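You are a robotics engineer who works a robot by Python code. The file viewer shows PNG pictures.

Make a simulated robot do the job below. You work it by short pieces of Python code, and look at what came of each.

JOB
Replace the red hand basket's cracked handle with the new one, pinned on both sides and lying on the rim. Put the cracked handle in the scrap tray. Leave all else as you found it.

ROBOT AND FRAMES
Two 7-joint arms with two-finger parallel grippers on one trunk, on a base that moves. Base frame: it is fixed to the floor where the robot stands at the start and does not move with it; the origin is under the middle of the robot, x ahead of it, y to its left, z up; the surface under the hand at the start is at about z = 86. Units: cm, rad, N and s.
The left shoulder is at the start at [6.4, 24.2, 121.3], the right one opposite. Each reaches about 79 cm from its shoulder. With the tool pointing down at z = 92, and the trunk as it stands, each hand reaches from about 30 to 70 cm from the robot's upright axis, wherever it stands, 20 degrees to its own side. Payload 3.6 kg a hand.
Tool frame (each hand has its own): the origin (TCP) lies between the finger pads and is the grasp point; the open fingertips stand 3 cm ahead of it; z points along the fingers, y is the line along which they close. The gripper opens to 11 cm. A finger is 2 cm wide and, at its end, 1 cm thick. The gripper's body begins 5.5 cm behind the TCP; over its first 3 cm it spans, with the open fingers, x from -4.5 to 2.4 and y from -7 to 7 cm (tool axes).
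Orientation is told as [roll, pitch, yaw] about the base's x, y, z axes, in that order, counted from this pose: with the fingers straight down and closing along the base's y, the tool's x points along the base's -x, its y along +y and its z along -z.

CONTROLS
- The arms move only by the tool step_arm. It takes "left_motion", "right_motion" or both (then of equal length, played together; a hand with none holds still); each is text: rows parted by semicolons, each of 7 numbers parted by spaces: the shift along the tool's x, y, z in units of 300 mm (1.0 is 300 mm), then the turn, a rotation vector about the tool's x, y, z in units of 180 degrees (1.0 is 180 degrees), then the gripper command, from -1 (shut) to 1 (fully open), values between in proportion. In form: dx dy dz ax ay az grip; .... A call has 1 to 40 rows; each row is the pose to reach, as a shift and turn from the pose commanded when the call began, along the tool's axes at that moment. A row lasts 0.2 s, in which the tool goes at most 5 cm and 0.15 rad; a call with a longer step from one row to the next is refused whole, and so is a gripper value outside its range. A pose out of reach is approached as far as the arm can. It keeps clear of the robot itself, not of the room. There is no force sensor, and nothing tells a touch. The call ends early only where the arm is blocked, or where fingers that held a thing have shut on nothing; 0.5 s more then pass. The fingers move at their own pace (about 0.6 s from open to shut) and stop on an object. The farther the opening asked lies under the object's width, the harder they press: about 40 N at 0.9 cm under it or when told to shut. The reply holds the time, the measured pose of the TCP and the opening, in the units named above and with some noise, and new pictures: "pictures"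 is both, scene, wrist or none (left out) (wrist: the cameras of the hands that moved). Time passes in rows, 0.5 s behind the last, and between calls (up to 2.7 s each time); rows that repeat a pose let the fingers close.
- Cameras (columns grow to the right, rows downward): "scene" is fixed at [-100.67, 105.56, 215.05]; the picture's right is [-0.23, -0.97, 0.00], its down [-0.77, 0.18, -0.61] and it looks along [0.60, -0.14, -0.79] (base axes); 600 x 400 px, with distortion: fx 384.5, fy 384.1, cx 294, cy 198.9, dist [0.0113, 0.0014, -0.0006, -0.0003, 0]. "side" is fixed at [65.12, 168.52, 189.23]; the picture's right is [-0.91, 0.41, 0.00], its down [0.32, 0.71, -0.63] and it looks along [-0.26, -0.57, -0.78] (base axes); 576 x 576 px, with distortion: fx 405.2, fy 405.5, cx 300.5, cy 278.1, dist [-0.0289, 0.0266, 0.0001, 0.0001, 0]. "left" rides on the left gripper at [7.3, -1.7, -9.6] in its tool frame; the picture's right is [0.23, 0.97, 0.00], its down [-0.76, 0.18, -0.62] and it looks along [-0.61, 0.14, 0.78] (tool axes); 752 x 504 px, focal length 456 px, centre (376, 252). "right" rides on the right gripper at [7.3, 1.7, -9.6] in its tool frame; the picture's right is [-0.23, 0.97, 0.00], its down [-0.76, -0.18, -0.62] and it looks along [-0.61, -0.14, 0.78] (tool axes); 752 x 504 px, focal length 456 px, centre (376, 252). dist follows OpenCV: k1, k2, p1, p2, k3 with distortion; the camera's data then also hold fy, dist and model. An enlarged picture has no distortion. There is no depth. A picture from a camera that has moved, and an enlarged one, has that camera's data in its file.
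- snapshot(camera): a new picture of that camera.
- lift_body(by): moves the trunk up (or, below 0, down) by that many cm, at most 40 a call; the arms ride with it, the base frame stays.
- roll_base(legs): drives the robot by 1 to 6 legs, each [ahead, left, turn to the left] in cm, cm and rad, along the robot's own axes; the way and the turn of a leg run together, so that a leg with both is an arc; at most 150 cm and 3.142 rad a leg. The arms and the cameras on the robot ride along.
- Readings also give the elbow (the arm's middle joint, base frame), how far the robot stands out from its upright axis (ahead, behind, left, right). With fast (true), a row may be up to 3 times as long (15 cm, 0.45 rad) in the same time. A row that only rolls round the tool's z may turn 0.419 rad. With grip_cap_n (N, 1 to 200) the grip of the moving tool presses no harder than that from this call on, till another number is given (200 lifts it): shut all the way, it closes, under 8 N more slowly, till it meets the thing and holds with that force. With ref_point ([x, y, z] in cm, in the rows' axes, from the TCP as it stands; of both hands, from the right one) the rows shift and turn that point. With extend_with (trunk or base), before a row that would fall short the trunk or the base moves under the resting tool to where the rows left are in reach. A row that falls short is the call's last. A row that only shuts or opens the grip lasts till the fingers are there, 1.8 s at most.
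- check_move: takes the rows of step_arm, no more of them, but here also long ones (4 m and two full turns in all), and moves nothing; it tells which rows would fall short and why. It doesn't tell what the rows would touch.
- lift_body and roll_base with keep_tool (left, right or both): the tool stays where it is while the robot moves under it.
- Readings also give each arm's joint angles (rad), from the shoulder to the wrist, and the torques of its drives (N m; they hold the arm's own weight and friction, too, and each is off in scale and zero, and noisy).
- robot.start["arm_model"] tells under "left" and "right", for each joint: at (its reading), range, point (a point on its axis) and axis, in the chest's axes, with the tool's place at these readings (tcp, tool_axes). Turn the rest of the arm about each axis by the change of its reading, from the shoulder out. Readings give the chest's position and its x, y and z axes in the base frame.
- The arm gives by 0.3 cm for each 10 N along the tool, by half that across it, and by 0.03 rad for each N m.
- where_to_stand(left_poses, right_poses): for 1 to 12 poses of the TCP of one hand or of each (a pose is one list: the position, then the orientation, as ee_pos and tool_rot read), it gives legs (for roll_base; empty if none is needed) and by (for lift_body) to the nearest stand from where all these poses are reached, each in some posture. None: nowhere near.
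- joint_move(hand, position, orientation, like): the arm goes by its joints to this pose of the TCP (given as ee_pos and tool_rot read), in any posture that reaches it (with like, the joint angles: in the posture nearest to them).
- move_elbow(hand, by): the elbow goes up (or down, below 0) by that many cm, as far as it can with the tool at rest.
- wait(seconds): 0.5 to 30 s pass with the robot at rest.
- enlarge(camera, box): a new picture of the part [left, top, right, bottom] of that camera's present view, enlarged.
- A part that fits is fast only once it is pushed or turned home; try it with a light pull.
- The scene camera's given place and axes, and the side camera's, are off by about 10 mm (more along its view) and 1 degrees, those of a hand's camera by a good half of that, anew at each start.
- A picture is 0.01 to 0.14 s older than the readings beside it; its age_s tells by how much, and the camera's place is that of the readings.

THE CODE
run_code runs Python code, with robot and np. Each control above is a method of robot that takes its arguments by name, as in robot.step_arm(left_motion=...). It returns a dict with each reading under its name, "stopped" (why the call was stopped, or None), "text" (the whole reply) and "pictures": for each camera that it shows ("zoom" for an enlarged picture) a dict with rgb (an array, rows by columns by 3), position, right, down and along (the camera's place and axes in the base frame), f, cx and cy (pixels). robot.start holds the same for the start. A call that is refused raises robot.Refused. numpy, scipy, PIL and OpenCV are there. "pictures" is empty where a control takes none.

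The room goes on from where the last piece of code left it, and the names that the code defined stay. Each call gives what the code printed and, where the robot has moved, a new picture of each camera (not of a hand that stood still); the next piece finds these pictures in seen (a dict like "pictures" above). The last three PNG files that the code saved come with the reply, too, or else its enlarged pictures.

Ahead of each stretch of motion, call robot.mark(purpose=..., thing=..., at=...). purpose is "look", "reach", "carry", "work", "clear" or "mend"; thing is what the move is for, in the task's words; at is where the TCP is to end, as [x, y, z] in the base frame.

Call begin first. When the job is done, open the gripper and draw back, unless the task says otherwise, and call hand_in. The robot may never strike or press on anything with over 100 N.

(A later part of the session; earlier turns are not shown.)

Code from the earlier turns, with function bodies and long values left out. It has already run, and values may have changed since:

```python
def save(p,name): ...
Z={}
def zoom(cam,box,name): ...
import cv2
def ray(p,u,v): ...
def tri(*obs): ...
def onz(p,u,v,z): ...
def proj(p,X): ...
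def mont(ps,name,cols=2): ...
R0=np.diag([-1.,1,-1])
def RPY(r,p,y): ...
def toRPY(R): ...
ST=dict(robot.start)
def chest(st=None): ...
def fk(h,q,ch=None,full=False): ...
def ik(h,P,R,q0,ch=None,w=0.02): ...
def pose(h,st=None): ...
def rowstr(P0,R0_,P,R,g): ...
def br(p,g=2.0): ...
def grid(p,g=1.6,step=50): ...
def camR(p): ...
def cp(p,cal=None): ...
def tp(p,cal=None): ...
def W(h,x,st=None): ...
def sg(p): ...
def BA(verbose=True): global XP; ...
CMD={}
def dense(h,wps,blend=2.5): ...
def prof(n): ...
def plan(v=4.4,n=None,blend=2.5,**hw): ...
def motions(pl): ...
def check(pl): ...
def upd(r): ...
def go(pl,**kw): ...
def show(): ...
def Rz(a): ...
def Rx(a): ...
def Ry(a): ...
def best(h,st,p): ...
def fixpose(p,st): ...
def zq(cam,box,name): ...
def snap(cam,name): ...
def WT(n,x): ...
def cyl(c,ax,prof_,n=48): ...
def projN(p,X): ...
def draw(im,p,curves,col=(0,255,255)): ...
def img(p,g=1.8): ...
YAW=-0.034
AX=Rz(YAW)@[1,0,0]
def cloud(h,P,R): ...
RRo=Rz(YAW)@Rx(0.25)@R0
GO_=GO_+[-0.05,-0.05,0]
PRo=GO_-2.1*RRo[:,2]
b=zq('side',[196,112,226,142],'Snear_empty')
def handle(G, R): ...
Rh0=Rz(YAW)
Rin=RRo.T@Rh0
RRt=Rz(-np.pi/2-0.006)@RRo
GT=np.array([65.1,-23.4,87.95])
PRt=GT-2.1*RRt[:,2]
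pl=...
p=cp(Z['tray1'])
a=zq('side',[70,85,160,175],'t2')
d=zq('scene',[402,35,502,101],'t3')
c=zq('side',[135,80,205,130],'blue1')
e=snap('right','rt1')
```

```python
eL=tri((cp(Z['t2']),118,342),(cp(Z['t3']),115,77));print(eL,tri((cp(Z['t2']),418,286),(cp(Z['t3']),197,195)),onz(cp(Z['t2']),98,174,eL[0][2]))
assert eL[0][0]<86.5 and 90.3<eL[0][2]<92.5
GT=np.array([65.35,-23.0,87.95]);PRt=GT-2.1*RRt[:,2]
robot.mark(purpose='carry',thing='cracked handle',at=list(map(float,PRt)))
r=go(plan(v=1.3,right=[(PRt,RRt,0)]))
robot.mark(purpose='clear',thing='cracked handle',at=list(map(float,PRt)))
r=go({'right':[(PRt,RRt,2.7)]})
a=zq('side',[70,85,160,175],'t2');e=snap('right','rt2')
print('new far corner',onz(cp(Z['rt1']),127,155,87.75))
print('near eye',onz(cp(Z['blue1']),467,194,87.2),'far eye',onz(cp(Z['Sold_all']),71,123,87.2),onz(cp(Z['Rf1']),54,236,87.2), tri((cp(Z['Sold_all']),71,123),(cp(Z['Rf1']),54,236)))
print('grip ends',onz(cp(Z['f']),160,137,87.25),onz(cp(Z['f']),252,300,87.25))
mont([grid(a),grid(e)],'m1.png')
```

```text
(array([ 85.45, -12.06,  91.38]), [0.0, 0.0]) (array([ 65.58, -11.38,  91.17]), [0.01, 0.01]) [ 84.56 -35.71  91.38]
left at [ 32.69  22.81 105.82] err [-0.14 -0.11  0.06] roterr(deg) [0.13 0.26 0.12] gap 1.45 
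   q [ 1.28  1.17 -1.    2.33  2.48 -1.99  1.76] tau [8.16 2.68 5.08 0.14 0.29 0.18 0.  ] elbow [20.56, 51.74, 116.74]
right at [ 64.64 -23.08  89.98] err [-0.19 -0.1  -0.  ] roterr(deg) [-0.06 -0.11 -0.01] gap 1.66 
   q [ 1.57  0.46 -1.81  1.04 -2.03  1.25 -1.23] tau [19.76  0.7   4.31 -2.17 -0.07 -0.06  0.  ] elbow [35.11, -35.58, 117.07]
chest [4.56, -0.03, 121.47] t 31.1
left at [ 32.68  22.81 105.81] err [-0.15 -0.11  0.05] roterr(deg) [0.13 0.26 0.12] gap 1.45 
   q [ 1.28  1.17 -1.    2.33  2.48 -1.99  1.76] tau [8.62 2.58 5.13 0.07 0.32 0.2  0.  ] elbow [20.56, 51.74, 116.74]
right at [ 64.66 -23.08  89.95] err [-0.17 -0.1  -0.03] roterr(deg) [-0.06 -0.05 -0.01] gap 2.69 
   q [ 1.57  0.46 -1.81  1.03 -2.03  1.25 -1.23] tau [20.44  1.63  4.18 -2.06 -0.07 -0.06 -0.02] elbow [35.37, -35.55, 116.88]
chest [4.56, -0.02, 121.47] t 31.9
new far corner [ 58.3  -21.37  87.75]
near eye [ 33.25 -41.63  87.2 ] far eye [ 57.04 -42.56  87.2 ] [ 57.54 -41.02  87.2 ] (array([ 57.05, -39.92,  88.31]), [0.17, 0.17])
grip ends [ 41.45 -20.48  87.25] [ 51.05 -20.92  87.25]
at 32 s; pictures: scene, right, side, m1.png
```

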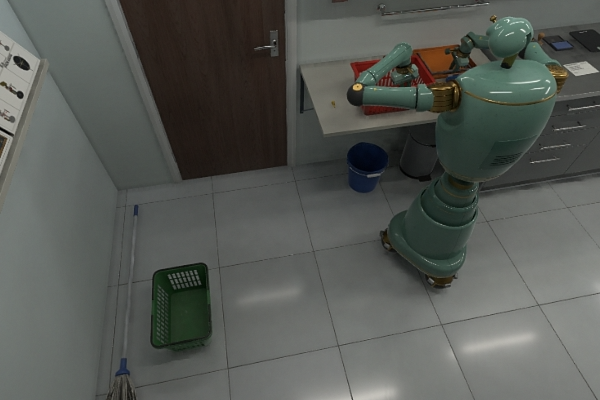

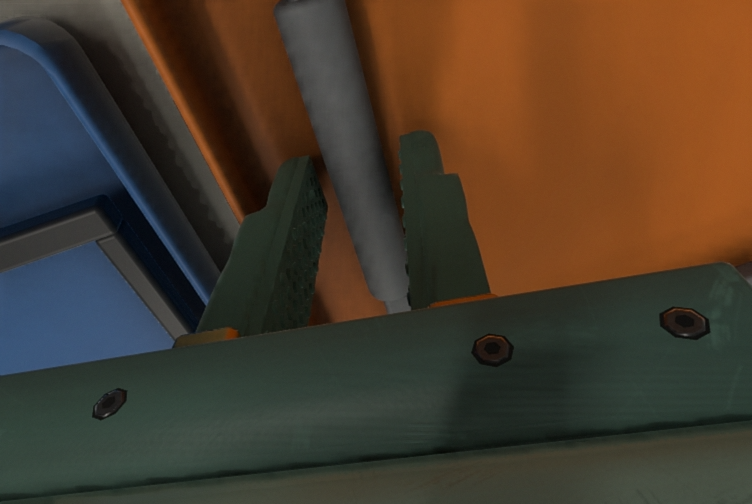

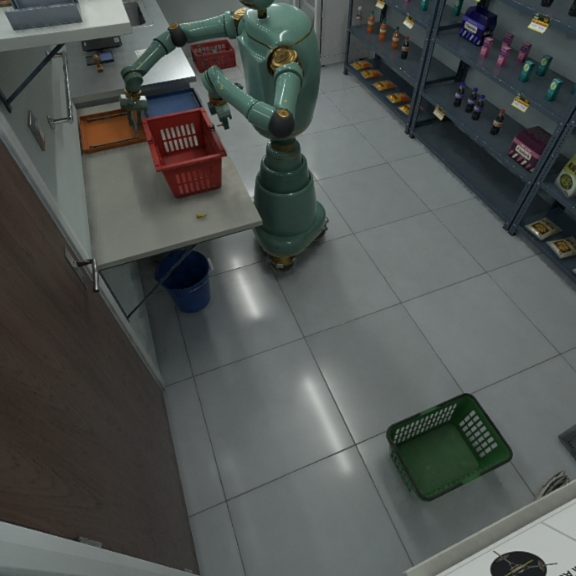

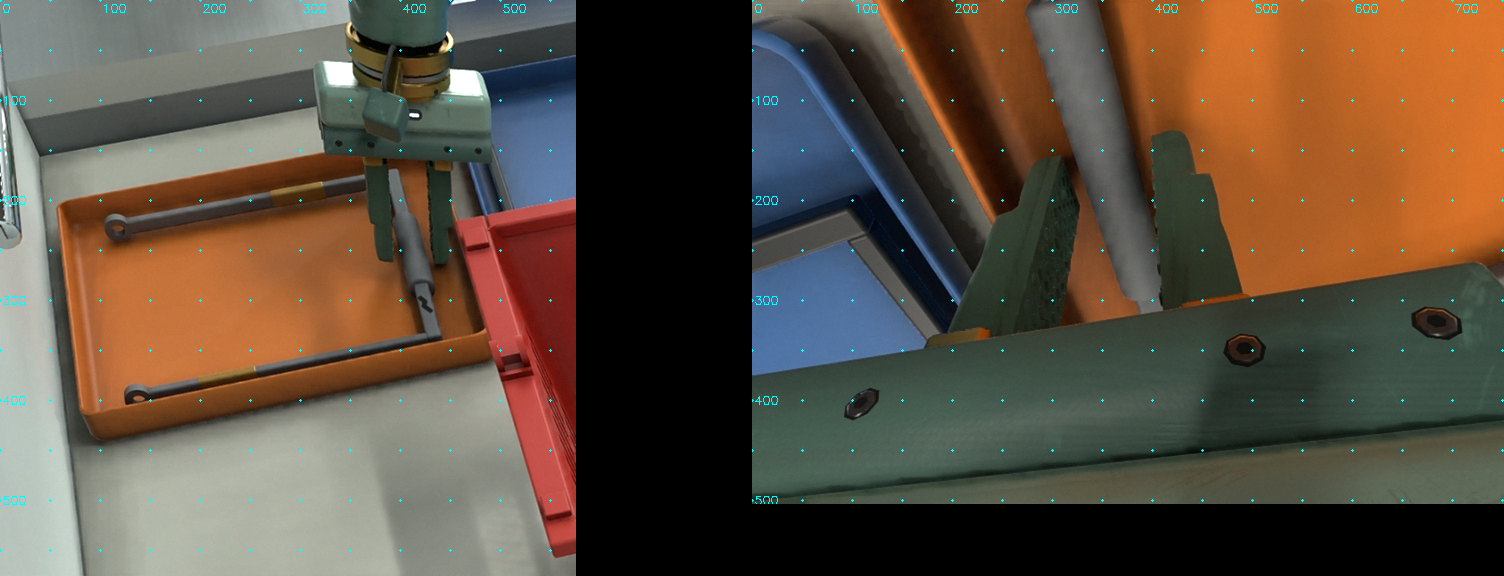

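```python
GN=np.array([46.3,-20.8,87.27]);RRn=Rz(-np.pi-0.04)@R0;PRn=GN+[0,0,2.25]
pl=plan(right=[(PRt-5.5*RRt[:,2],RRt,2.7),(PRn+[0,0,6],RRn,4.0)],blend=1.8)
check(pl)
robot.mark(purpose='reach',thing='new handle',at=list(map(float,PRn)))
r=go(pl)
e=snap('right','rn1');c=zq('side',[135,80,205,130],'blue2')
AXn=Rz(-0.04)@[1,0,0]
mont([draw(draw(grid(e,2.2),cp(e),cyl(GN,AXn,[(-4.8,.95),(4.8,.95)])),cp(e),handle(GN,Rz(np.pi-0.04))),grid(c,2.2)],'m1.png')
```

```text
15 rows: every row is in reach
left at [ 32.69  22.82 105.81] err [-0.14 -0.1   0.05] roterr(deg) [0.13 0.26 0.12] gap 1.45 
   q [ 1.28  1.17 -1.    2.33  2.48 -1.99  1.76] tau [ 8.38  2.25  5.19 -0.03  0.33  0.17  0.  ] elbow [20.56, 51.74, 116.74]
right at [ 46.18 -20.93  95.65] err [-0.12 -0.13  0.13] roterr(deg) [ 0.22 -0.12  0.14] gap 4.07 
   q [ 1.6   0.81 -1.67  1.87 -2.21  1.72  0.58] tau [15.09  0.98  4.79 -0.57  0.05  0.17 -0.03] elbow [30.02, -44.69, 119.02]
chest [4.57, -0.02, 121.47] t 35.4
at 35 s; pictures: scene, right, side, m1.png
```

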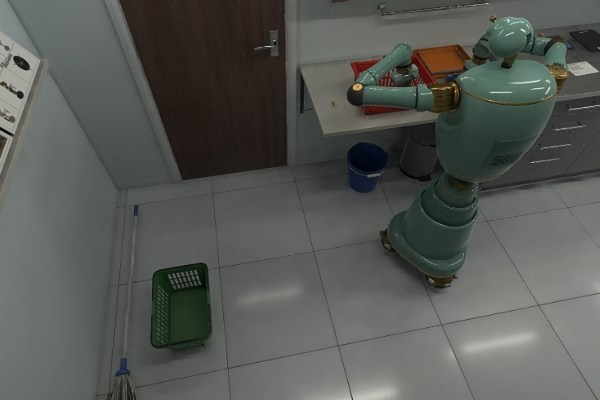

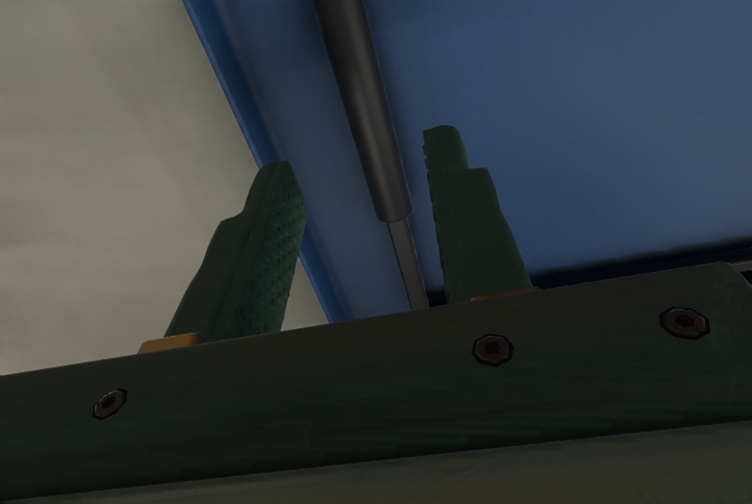

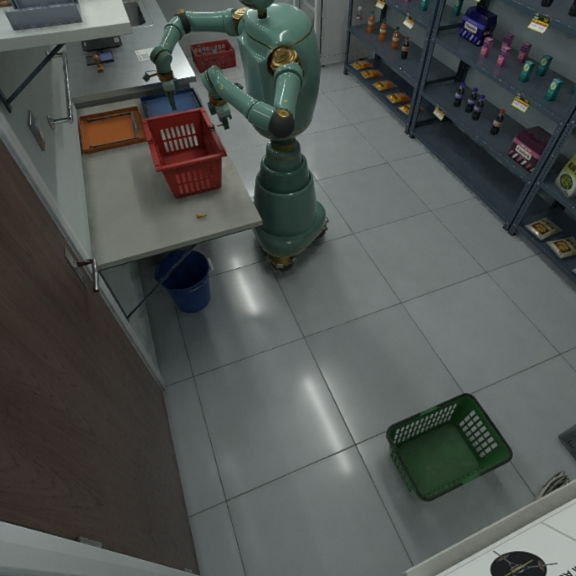

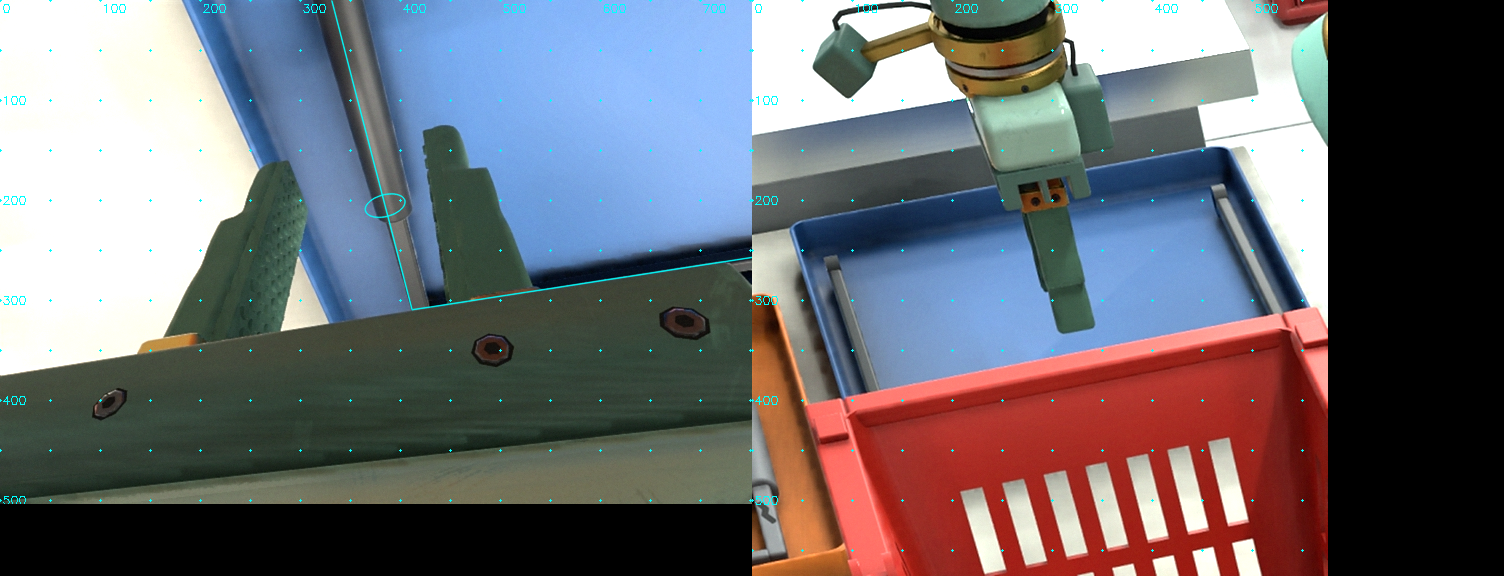

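```python
a=zq('right',[260,0,440,120],'t1');b=zq('right',[320,160,500,280],'t2')
mont([grid(a,2.8),grid(b,2.8)],'m1.png')
p=cp(Z['rn1'])
A_=onz(p,338,1,87.27);B_=onz(p,394,211,87.27);print(A_,B_,np.arctan2(*(A_-B_)[[1,0]]))
print(tri((p,394,211),(cp(Z['f']),160,137)))
```

```text
[ 50.16 -21.16  87.27] [ 41.08 -20.94  87.27] -0.02488516655039579
(array([ 41.29, -20.75,  87.22]), [0.28, 0.28])
at 35 s; pictures: m1.png
```

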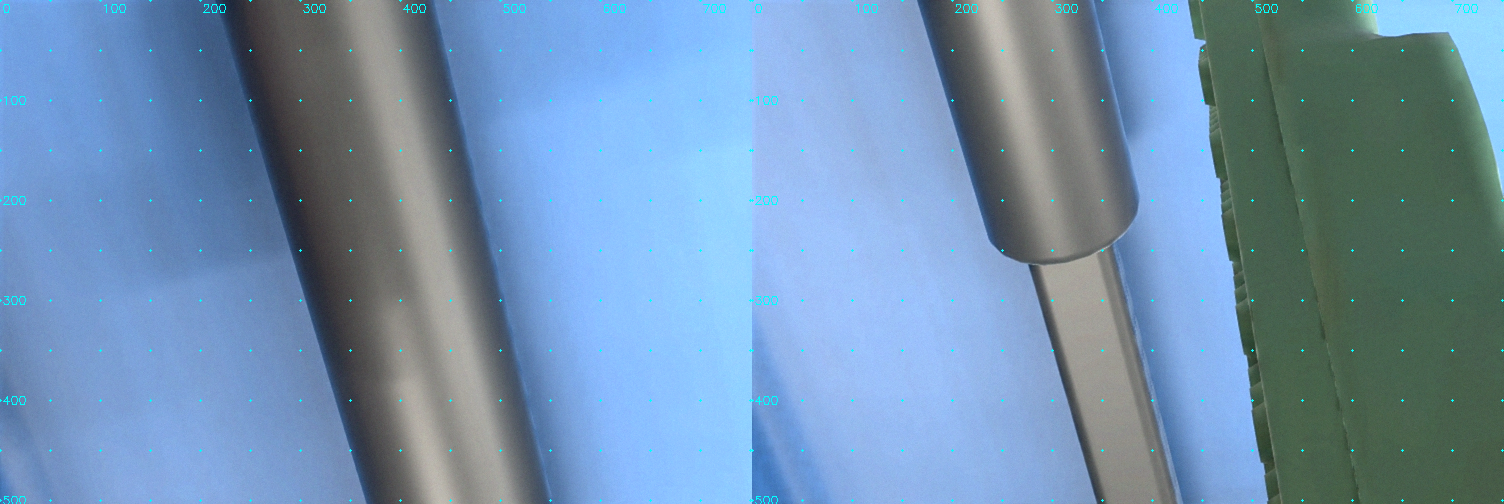

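```python
GN=np.array([46.15,-20.92,87.27]);RRn=Rz(-np.pi-0.033)@R0;PRn=GN+[0,0,2.15]
pl=plan(v=2.5,right=[(PRn,RRn,3.2)]);pl['right'].append((PRn,RRn,0))
r=go(pl)
e=snap('right','rn2');c=zq('side',[135,80,205,130],'blue3')
mont([grid(e,2.2),grid(c,2.2),grid(Z['ro2'])],'m1.png')
RRp=Rz(YAW)@R0;PRp=GO_+[0,0,2.15]
pl=plan(right=[(PRn+[0,0,5],RRn,0),([46.5,-19,109],Rz(-1.6)@R0,0),([49,-6,110.3],Rz(-0.12)@RRp,0),(PRp+[0,-0.8,3.6],RRp,0),(PRp+[0,0,2.6],RRp,0)],blend=2)
check(pl)
for P,R,g in pl['right']:
    Hh=np.concatenate(handle(P+2.15*R[:,2],R@R0));m=(Hh[:,0]<66)&(Hh[:,1]>0)
    print(P,Hh.min(0),Hh.max(0),Hh[m,2].min().round(1) if m.any() else None)
```

```text
left at [ 32.69  22.81 105.81] err [-0.14 -0.11  0.05] roterr(deg) [0.13 0.26 0.12] gap 1.45 
   q [ 1.28  1.17 -1.    2.33  2.48 -1.99  1.76] tau [8.6  2.63 5.08 0.12 0.34 0.19 0.02] elbow [20.56, 51.74, 116.74]
right at [ 46.   -20.97  89.61] err [-0.15 -0.05  0.19] roterr(deg) [0.06 0.11 0.2 ] gap 1.67 
   q [ 1.48  0.78 -1.69  1.81 -2.26  1.6   0.62] tau [14.9   1.74  5.08  0.17  0.02  0.07 -0.02] elbow [30.24, -43.98, 115.97]
chest [4.57, -0.03, 121.47] t 37.2
27 rows: every row is in reach
[ 46.15 -20.92  90.67] [ 33.52 -42.2   88.52] [ 58.09 -20.53  88.52] None
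[ 46.15 -20.92  93.1 ] [ 33.59 -42.16  90.95] [ 58.1  -20.56  90.95] None
[ 46.17 -20.82  95.17] [ 34.23 -42.27  93.02] [ 59.11 -20.25  93.02] None
[ 46.2  -20.65  96.48] [ 34.46 -43.42  94.33] [ 61.87 -18.4   94.33] None
[ 46.23 -20.48  97.79] [ 34.93 -44.12  95.64] [ 64.32 -16.6   95.64] None
[ 46.26 -20.3   99.1 ] [ 35.62 -44.35  96.95] [ 66.41 -14.87  96.95] None
[ 46.29 -20.13 100.41] [ 36.52 -44.1   98.26] [ 68.1  -13.25  98.26] None
[ 46.33 -19.96 101.71] [ 37.62 -43.37  99.56] [ 69.35 -11.77  99.56] None
[ 46.36 -19.79 103.02] [ 38.89 -42.17 100.87] [ 70.14 -10.46 100.87] None
[ 46.39 -19.61 104.33] [ 40.31 -40.53 102.18] [ 70.46  -9.32 102.18] None
[ 46.42 -19.44 105.64] [ 41.85 -38.47 103.49] [ 70.3   -8.4  103.49] None
[ 46.45 -19.27 106.95] [ 43.49 -36.03 104.8 ] [ 69.66  -7.69 104.8 ] None
[ 46.48 -19.1  108.26] [ 45.18 -33.26 106.11] [ 68.56  -7.22 106.11] None
[ 46.61 -18.45 109.05] [ 46.22 -30.39 106.9 ] [ 67.88  -5.84 106.9 ] None
[ 46.85 -17.18 109.18] [ 44.79 -28.95 107.03] [ 69.5   -1.8  107.03] None
[ 47.09 -15.91 109.31] [ 43.4  -27.27 107.16] [ 70.67   1.92 107.16] 107.2
[ 47.34 -14.64 109.44] [ 42.08 -25.37 107.29] [ 71.37   5.29 107.29] 107.3
[ 47.58 -13.37 109.56] [ 40.86 -23.25 107.41] [ 71.59   8.27 107.41] 107.4
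[ 47.83 -12.1  109.69] [ 39.78 -20.93 107.54] [ 71.33  10.81 107.54] 107.5
[ 48.07 -10.83 109.82] [ 38.86 -18.44 107.67] [ 70.6   12.9  107.67] 107.7
[ 48.32  -9.56 109.94] [ 38.13 -15.8  107.79] [ 69.42  14.51 107.79] 107.8
[ 48.56  -8.28 110.07] [ 37.59 -13.03 107.92] [ 67.82  15.64 107.92] 107.9
[ 48.81  -7.01 110.2 ] [ 37.28 -10.16 108.05] [ 65.84  16.3  108.05] 108.0
[ 49.04  -4.97 110.21] [ 37.21  -6.67 108.06] [ 63.83  17.41 108.06] 108.1
[ 49.23  -1.38 109.93] [ 37.31  -2.28 107.78] [ 62.73  20.37 107.78] 107.8
[ 49.34   0.98 109.47] [ 37.39   0.51 107.32] [ 62.1   22.34 107.32] 107.3
[ 49.35   1.89 108.73] [ 37.41   1.48 106.58] [ 62.01  23.18 106.58] 106.6
at 37 s; pictures: scene, right, side, m1.png
```

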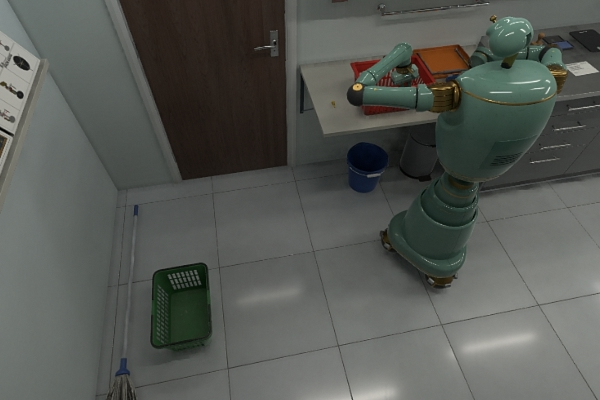

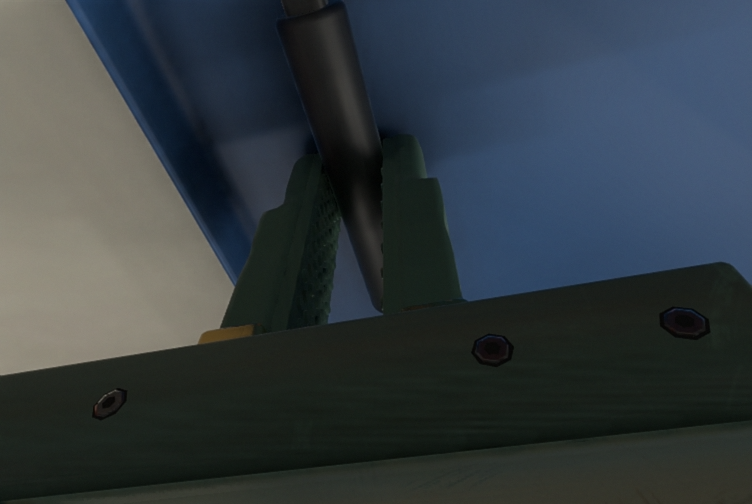

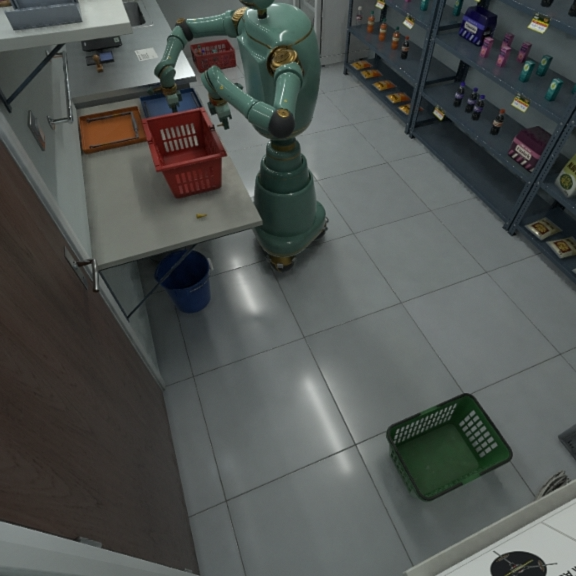

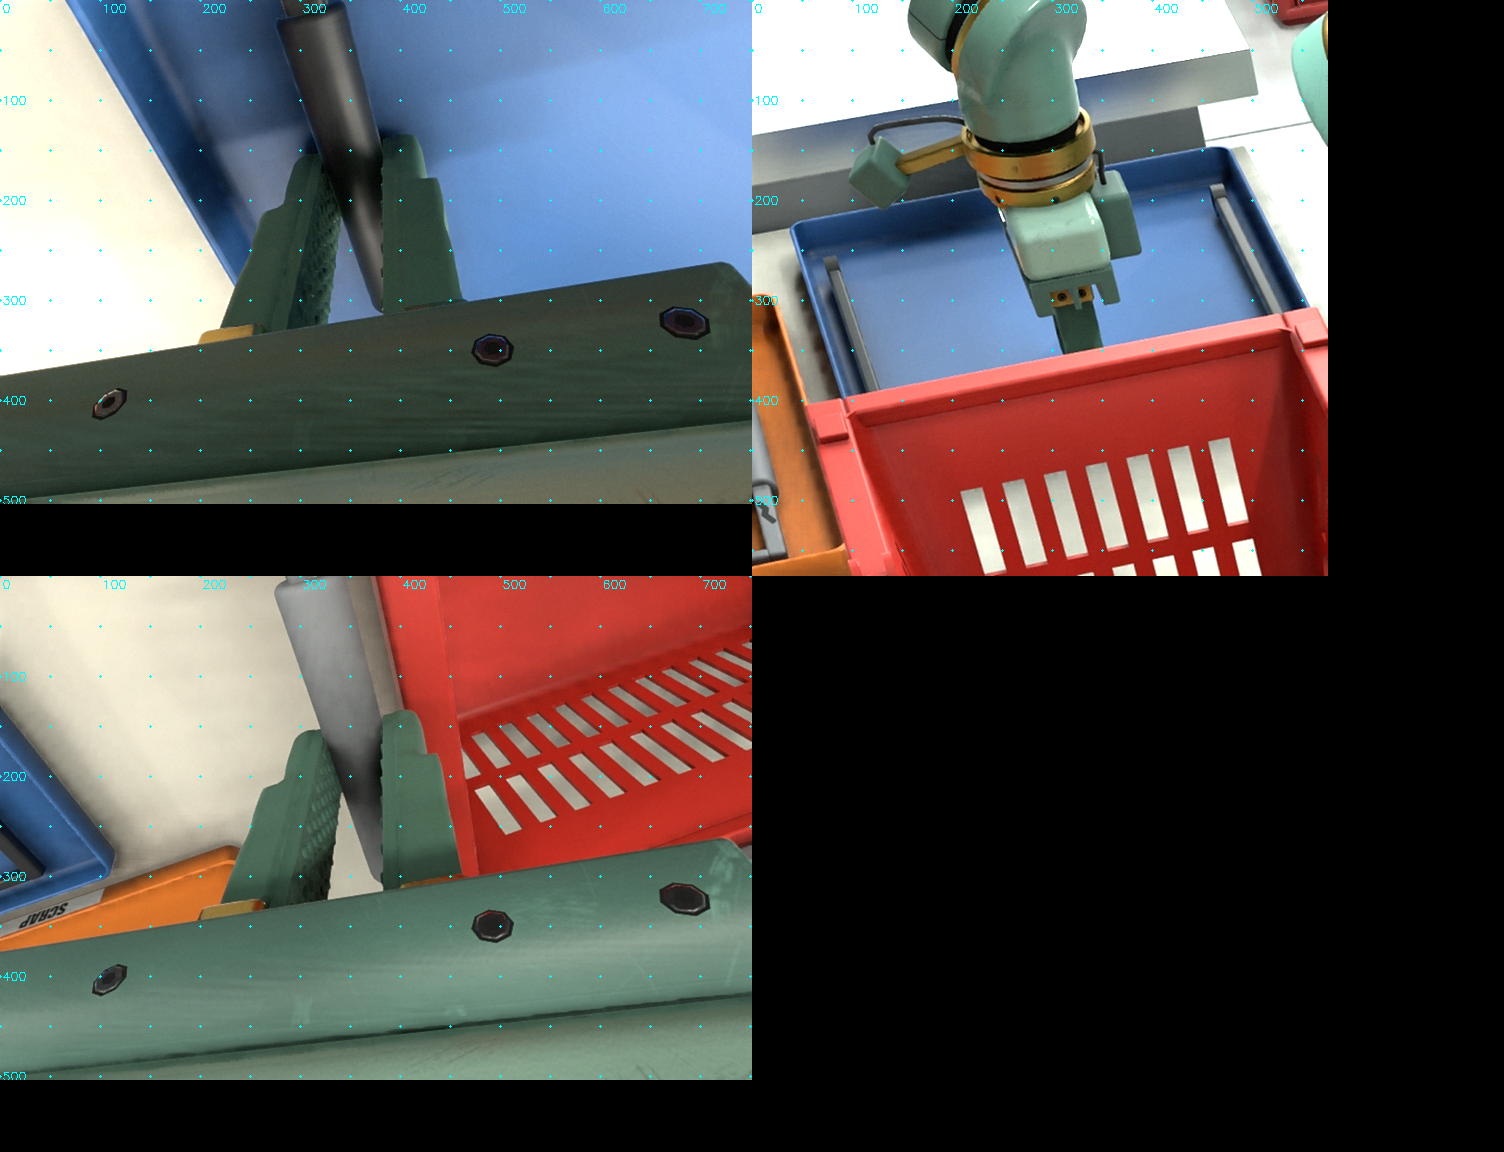

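```python
PRp=GO_+[-0.12,0,2.15]
pl=plan(right=[(PRn+[0,0,5],RRn,0),([46.5,-19,109],Rz(-1.6)@R0,0),([49,-6,110.3],Rz(-0.12)@RRp,0),(PRp+[0,-0.8,3.6],RRp,0),(PRp+[0,0,2.5],RRp,0)],blend=2)
robot.mark(purpose='carry',thing='new handle',at=list(map(float,PRp)))
r=go(pl)
def looks(tag):
    a=zq('side',[136,124,166,154],'F'+tag);b=zq('side',[196,109,226,139],'N'+tag);c=zq('left',[250,250,490,410],'L'+tag);d=zq('scene',[374,48,404,68],'C'+tag)
    mont([grid(a,2.0),grid(b,2.0),grid(c,2.6),grid(d,2.4)],'m1.png')
looks('h1');zq('side',[135,85,215,165],'Snew_all');zq('scene',[372,30,482,100],'Cnew_all');mont([grid(Z['Snew_all']),grid(Z['Cnew_all'])],'m2.png')
```

```text
left at [ 32.69  22.82 105.81] err [-0.14 -0.1   0.05] roterr(deg) [0.07 0.26 0.13] gap 1.45 
   q [ 1.28  1.17 -1.    2.33  2.48 -1.99  1.76] tau [ 8.27  2.78  5.23 -0.03  0.31  0.19 -0.01] elbow [20.56, 51.74, 116.74]
right at [ 49.33   1.73 108.85] err [ 0.1  -0.16  0.22] roterr(deg) [ 0.    0.06 -0.34] gap 1.67 
   q [ 2.    0.09 -1.79  1.35 -1.78  1.76 -2.44] tau [17.99  2.45  4.79 -4.01 -0.03  0.08  0.09] elbow [36.72, -24.22, 130.22]
chest [4.57, -0.01, 121.47] t 43.1
at 43 s; pictures: scene, right, side, m1.png, m2.png
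```

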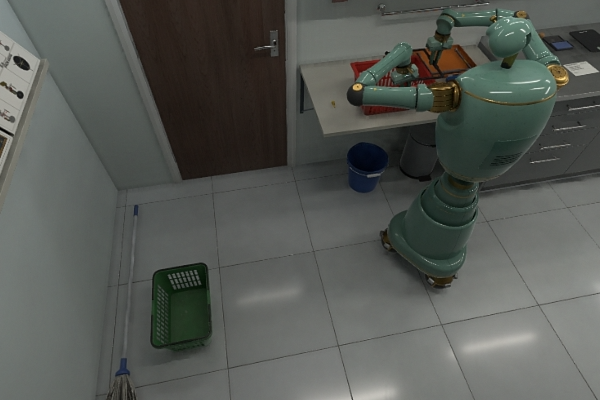

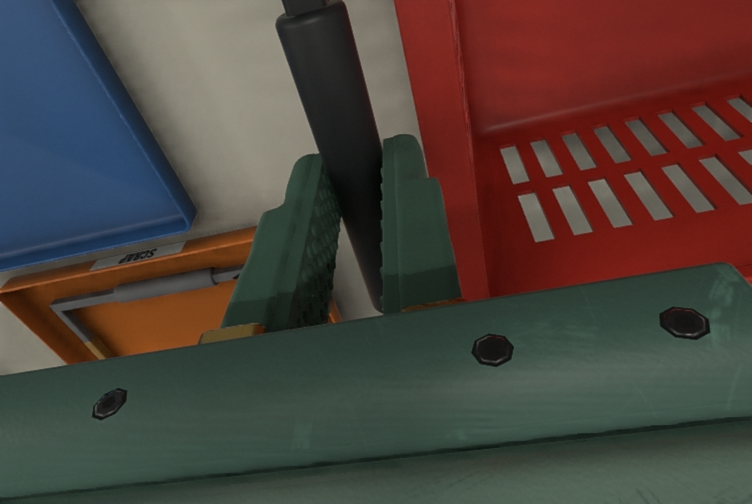

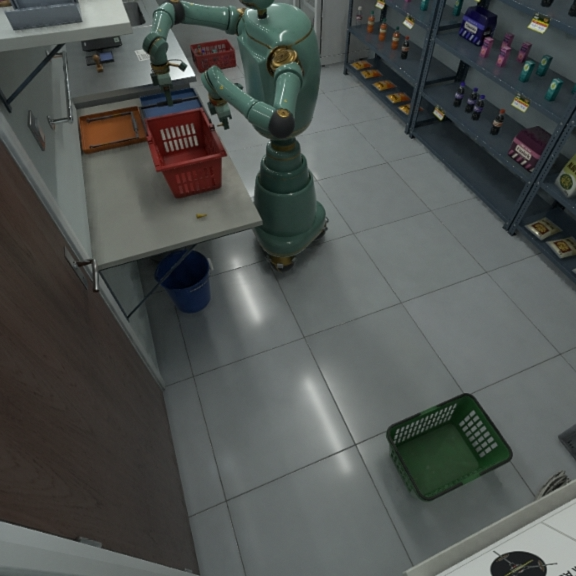

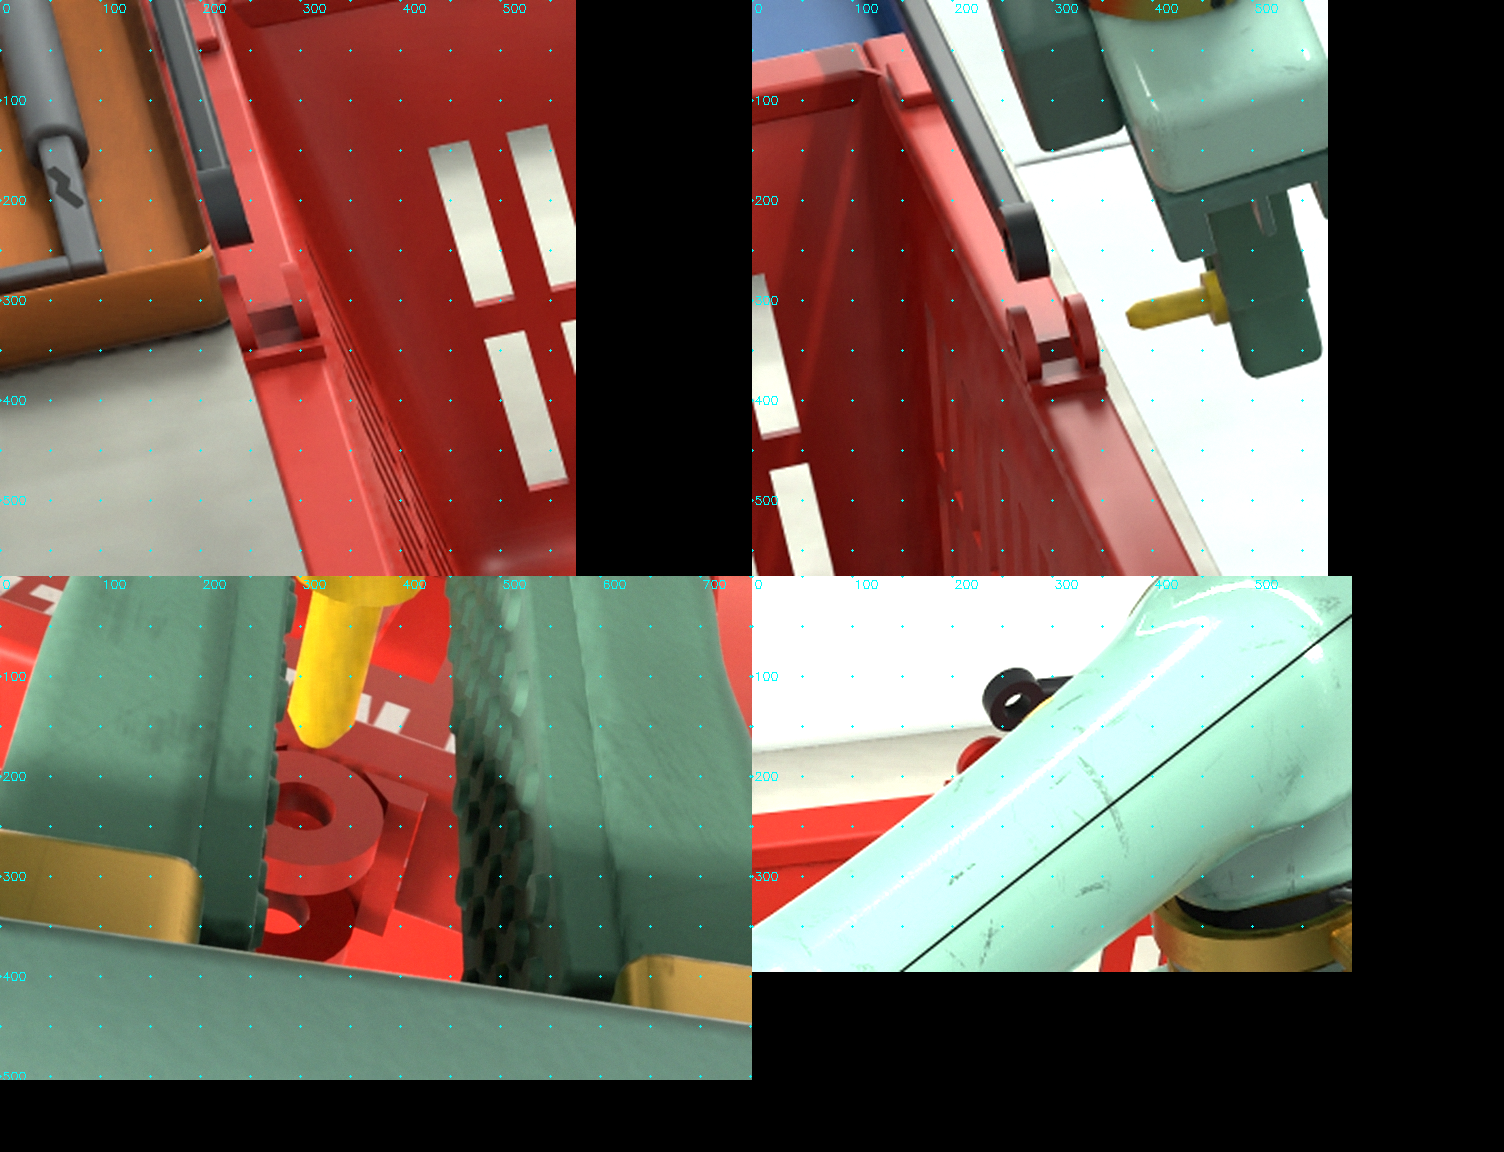

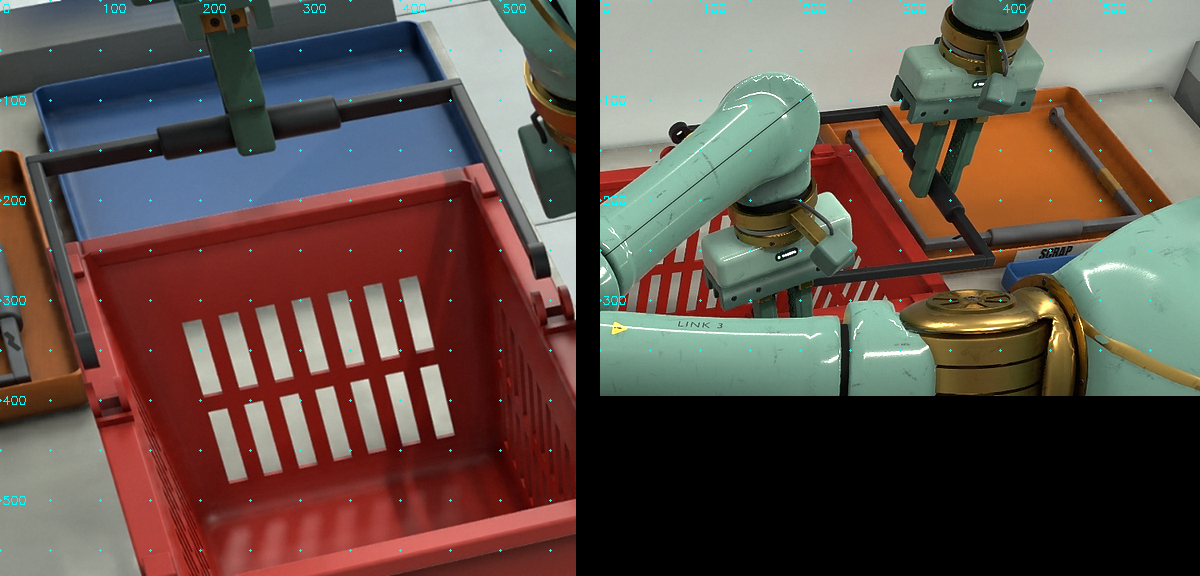

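```python
def ony(p,u,v,y):
    o,d=ray(p,u,v);return o+d*(y-o[1])/d[1]
eF,e=tri((cp(Z['Fh1']),225,206),(cp(Z['Ch1']),262,123));print('far eye',eF,e)
print('old far eye (first pictures)',tri((cp(Z['a']),290,262),(cp(Z['c']),132,180)))
sF=ony(cp(Z['Fh1']),268,305,21.65);sN=ony(cp(Z['Nh1']),300,336,22.4)
eF2=ony(cp(Z['Fh1']),225,206,eF[1]);eN=ony(cp(Z['Nh1']),274,241,eF[1]+0.9)
print('slots',sF,sN,'eyes',eF2,eN,'diff',eF2-sF,eN-sN)
print('corners',tri((cp(Z['Snew_all']),36,166),(cp(Z['Cnew_all']),284,113)),tri((cp(Z['Snew_all']),454,91),(cp(Z['Cnew_all']),388,261)))
print('old corners',tri((cp(Z['Sold_all']),53,216),(cp(Z['c']),498,140)),tri((cp(Z['Sold_all']),467,133),(cp(Z['d']),513,190)))
print(snap('right','rp1')['tool'][0],toRPY(Z['rp1']['tool'][1]).tolist())
LUGS=[(-.97,.9),(-.57,.9),(.57,.9),(.97,.9)];EYE=[(-.4,.9),(.4,.9)]
a=zq('side',[142,132,156,146],'t1');b=zq('side',[204,117,218,131],'t2');c=zq('scene',[378,51,396,63],'t3')
ims=[]
for p,s_,e_ in ((a,sF,eF2),(b,sN,eN),(c,sF,eF2)):
    ims.append(draw(draw(grid(p,2),cp(p),cyl(s_,AX,LUGS)),cp(p),cyl(e_,AX,EYE),(255,255,0)))
mont(ims,'m1.png',3)
```

```text
far eye [ 62.    21.31 106.56] [0.01, 0.01]
old far eye (first pictures) (array([ 61.65,  21.75, 103.99]), [0.02, 0.02])
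slots [ 61.77  21.65 104.02] [ 37.96  22.4  104.  ] eyes [ 62.01  21.31 106.57] [ 38.14  22.21 106.54] diff [ 0.24 -0.34  2.55] [ 0.18 -0.19  2.54]
corners (array([ 61.15,   1.29, 106.44]), [0.05, 0.05]) (array([ 37.57,   2.23, 106.38]), [0.04, 0.04])
old corners (array([ 61.15,   1.69, 103.79]), [0.06, 0.06]) (array([ 37.36,   2.33, 103.95]), [0.04, 0.04])
[ 49.33   1.72 108.78] [0.0008738606742224389, 4.339814995990565e-05, -0.04021772640577667]
at 43 s; pictures: m1.png
```

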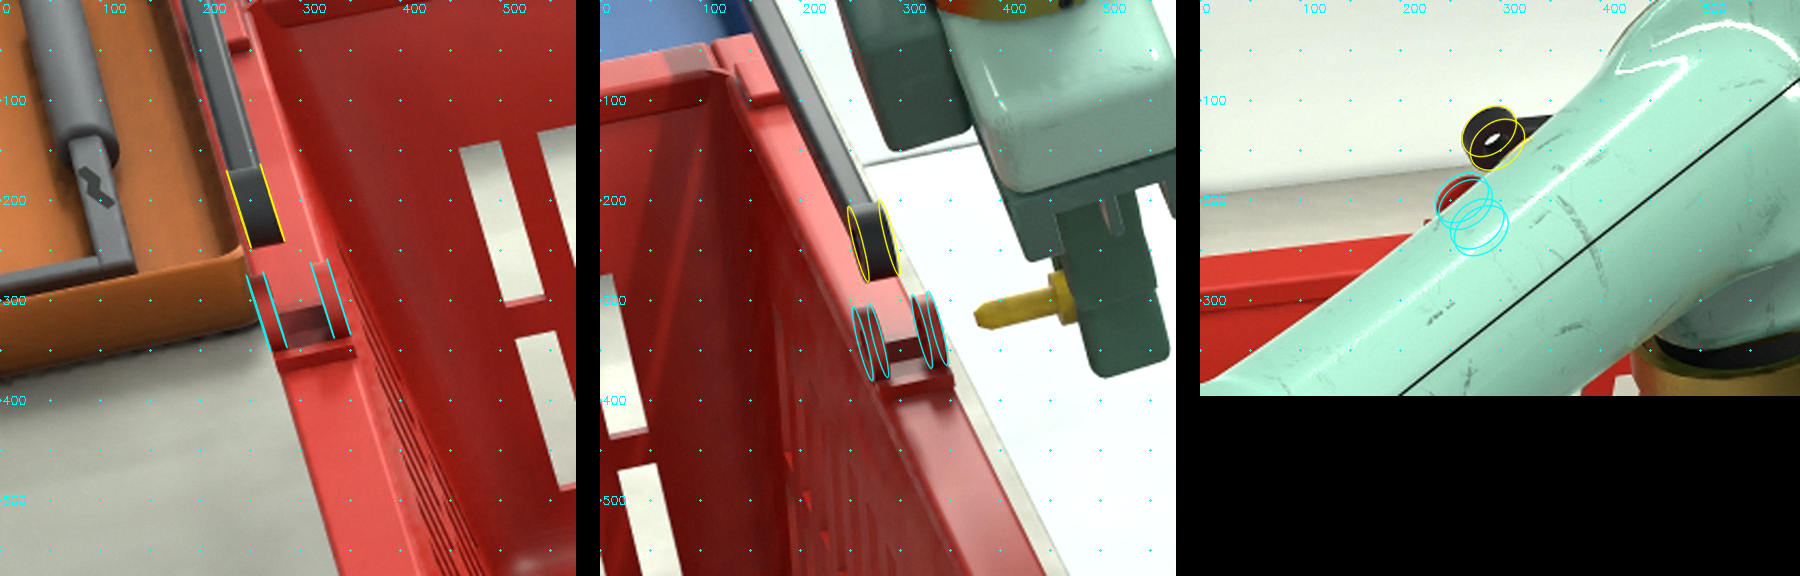

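```python
RRp=Rz(0.007)@RRp;PRh=CMD['right'][0]+[-0.06,0.27,0]
r=go(plan(v=0.5,right=[(PRh+[0,0,-0.6],RRp,0)]))
looks('h2');print(snap('right','rp1')['tool'][0],toRPY(Z['rp1']['tool'][1]).tolist())
ims=[]
for p,s_ in ((Z['Fh2'],sF),(Z['Nh2'],sN),(Z['Ch2'],sF)):
    ims.append(draw(draw(grid(p,2),cp(p),cyl(s_,AX,LUGS)),cp(p),cyl(s_+[0,0,1.95],AX,EYE),(255,255,0)))
mont([cv2.resize(i[y:y+250,x:x+250],None,fx=2.4,fy=2.4,interpolation=cv2.INTER_CUBIC) for i,(x,y) in zip(ims,((130,140),(160,160),(130,50)))],'m1.png',3)
```

```text
left at [ 32.69  22.82 105.81] err [-0.14 -0.1   0.05] roterr(deg) [0.13 0.26 0.12] gap 1.45 
   q [ 1.28  1.17 -1.    2.33  2.48 -1.99  1.76] tau [8.57 2.45 5.15 0.05 0.34 0.13 0.  ] elbow [20.56, 51.74, 116.74]
right at [ 49.17   1.95 108.1 ] err [-0.   -0.21  0.07] roterr(deg) [ 0.    0.   -0.29] gap 1.67 
   q [ 1.99  0.08 -1.79  1.35 -1.78  1.75 -2.43] tau [18.33  2.05  5.02 -3.8   0.11  0.21  0.05] elbow [36.5, -24.01, 129.54]
chest [4.57, -0.02, 121.47] t 43.8
[ 49.24   2.   108.12] [-0.000320409692683812, -0.00029915109946121454, -0.030905774450357366]
at 44 s; pictures: scene, right, side, m1.png
```

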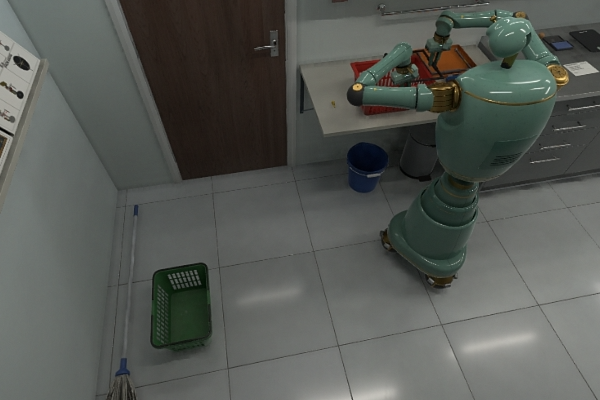

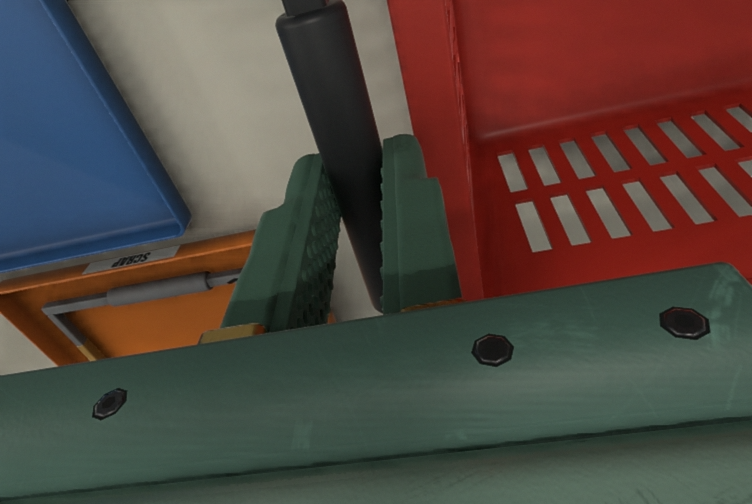

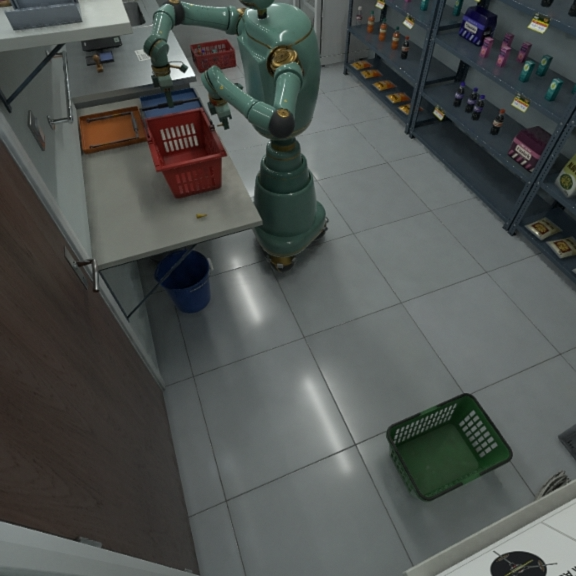

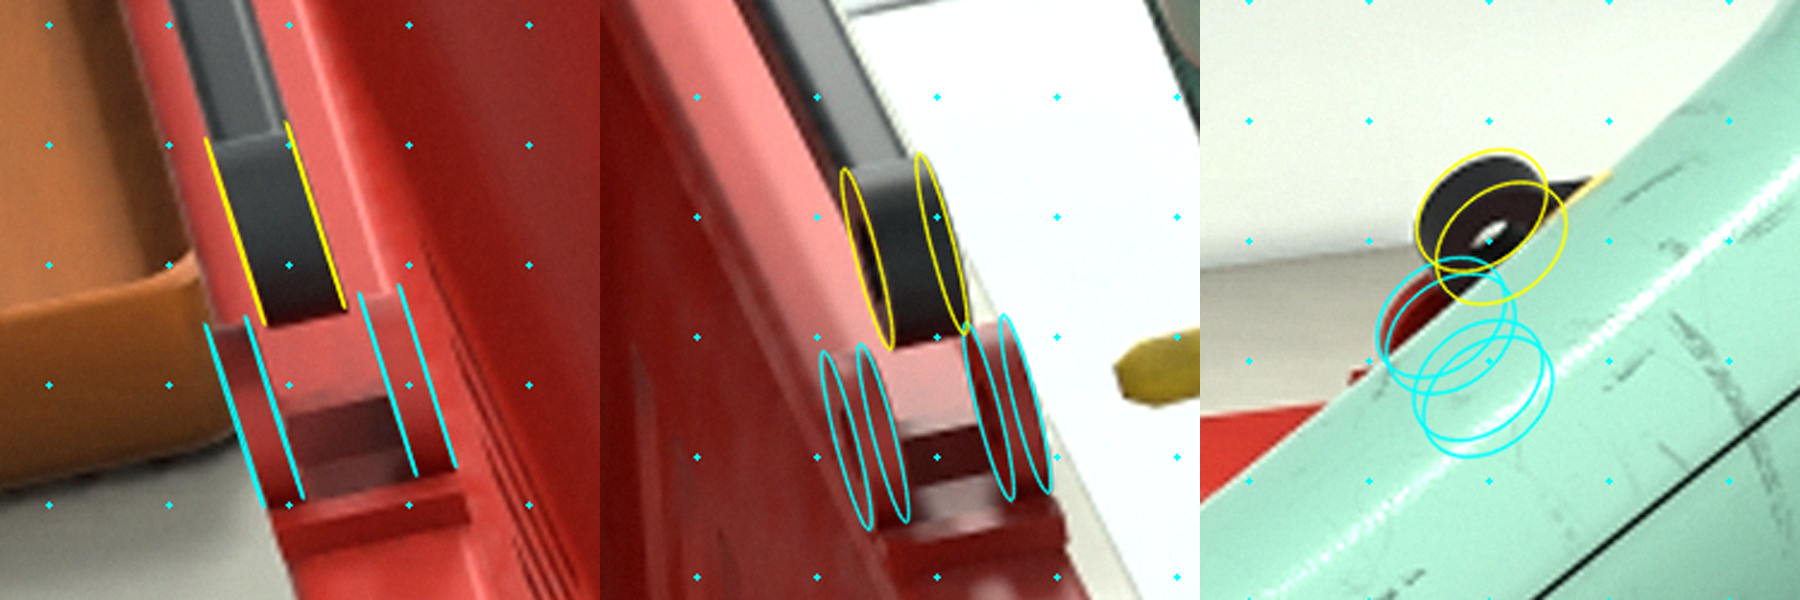

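```python
PRd=CMD['right'][0]+[0,0,-1.92]
r=go(plan(v=0.6,right=[(PRd,RRp,0)]))
looks('h3')
ims=[]
for p,s_ in ((Z['Fh3'],sF),(Z['Nh3'],sN),(Z['Ch3'],sF)):
    ims.append(draw(grid(p,2),cp(p),cyl(s_,AX,EYE),(255,255,0)))
mont([cv2.resize(i[y:y+250,x:x+250],None,fx=2.4,fy=2.4,interpolation=cv2.INTER_CUBIC) for i,(x,y) in zip(ims[:2],((130,140),(160,160)))]+[grid(Z['Lh3'],2.8),grid(zq('side',[135,85,215,165],'Snew_all2'))],'m1.png',2)
```

```text
left at [ 32.69  22.84 105.8 ] err [-0.14 -0.08  0.04] roterr(deg) [0.07 0.26 0.13] gap 1.45 
   q [ 1.28  1.17 -1.    2.33  2.48 -1.99  1.76] tau [ 8.33  2.69  5.31  0.11  0.34  0.17 -0.01] elbow [20.56, 51.74, 116.74]
right at [ 49.12   1.99 106.24] err [-0.05 -0.17  0.13] roterr(deg) [ 0.    0.   -0.29] gap 1.67 
   q [ 1.95  0.09 -1.8   1.37 -1.8   1.71 -2.4 ] tau [17.41  2.67  4.83 -3.8   0.11  0.16 -0.07] elbow [36.87, -24.27, 128.68]
chest [4.58, -0.0, 121.47] t 45.0
at 45 s; pictures: scene, right, side, m1.png
```

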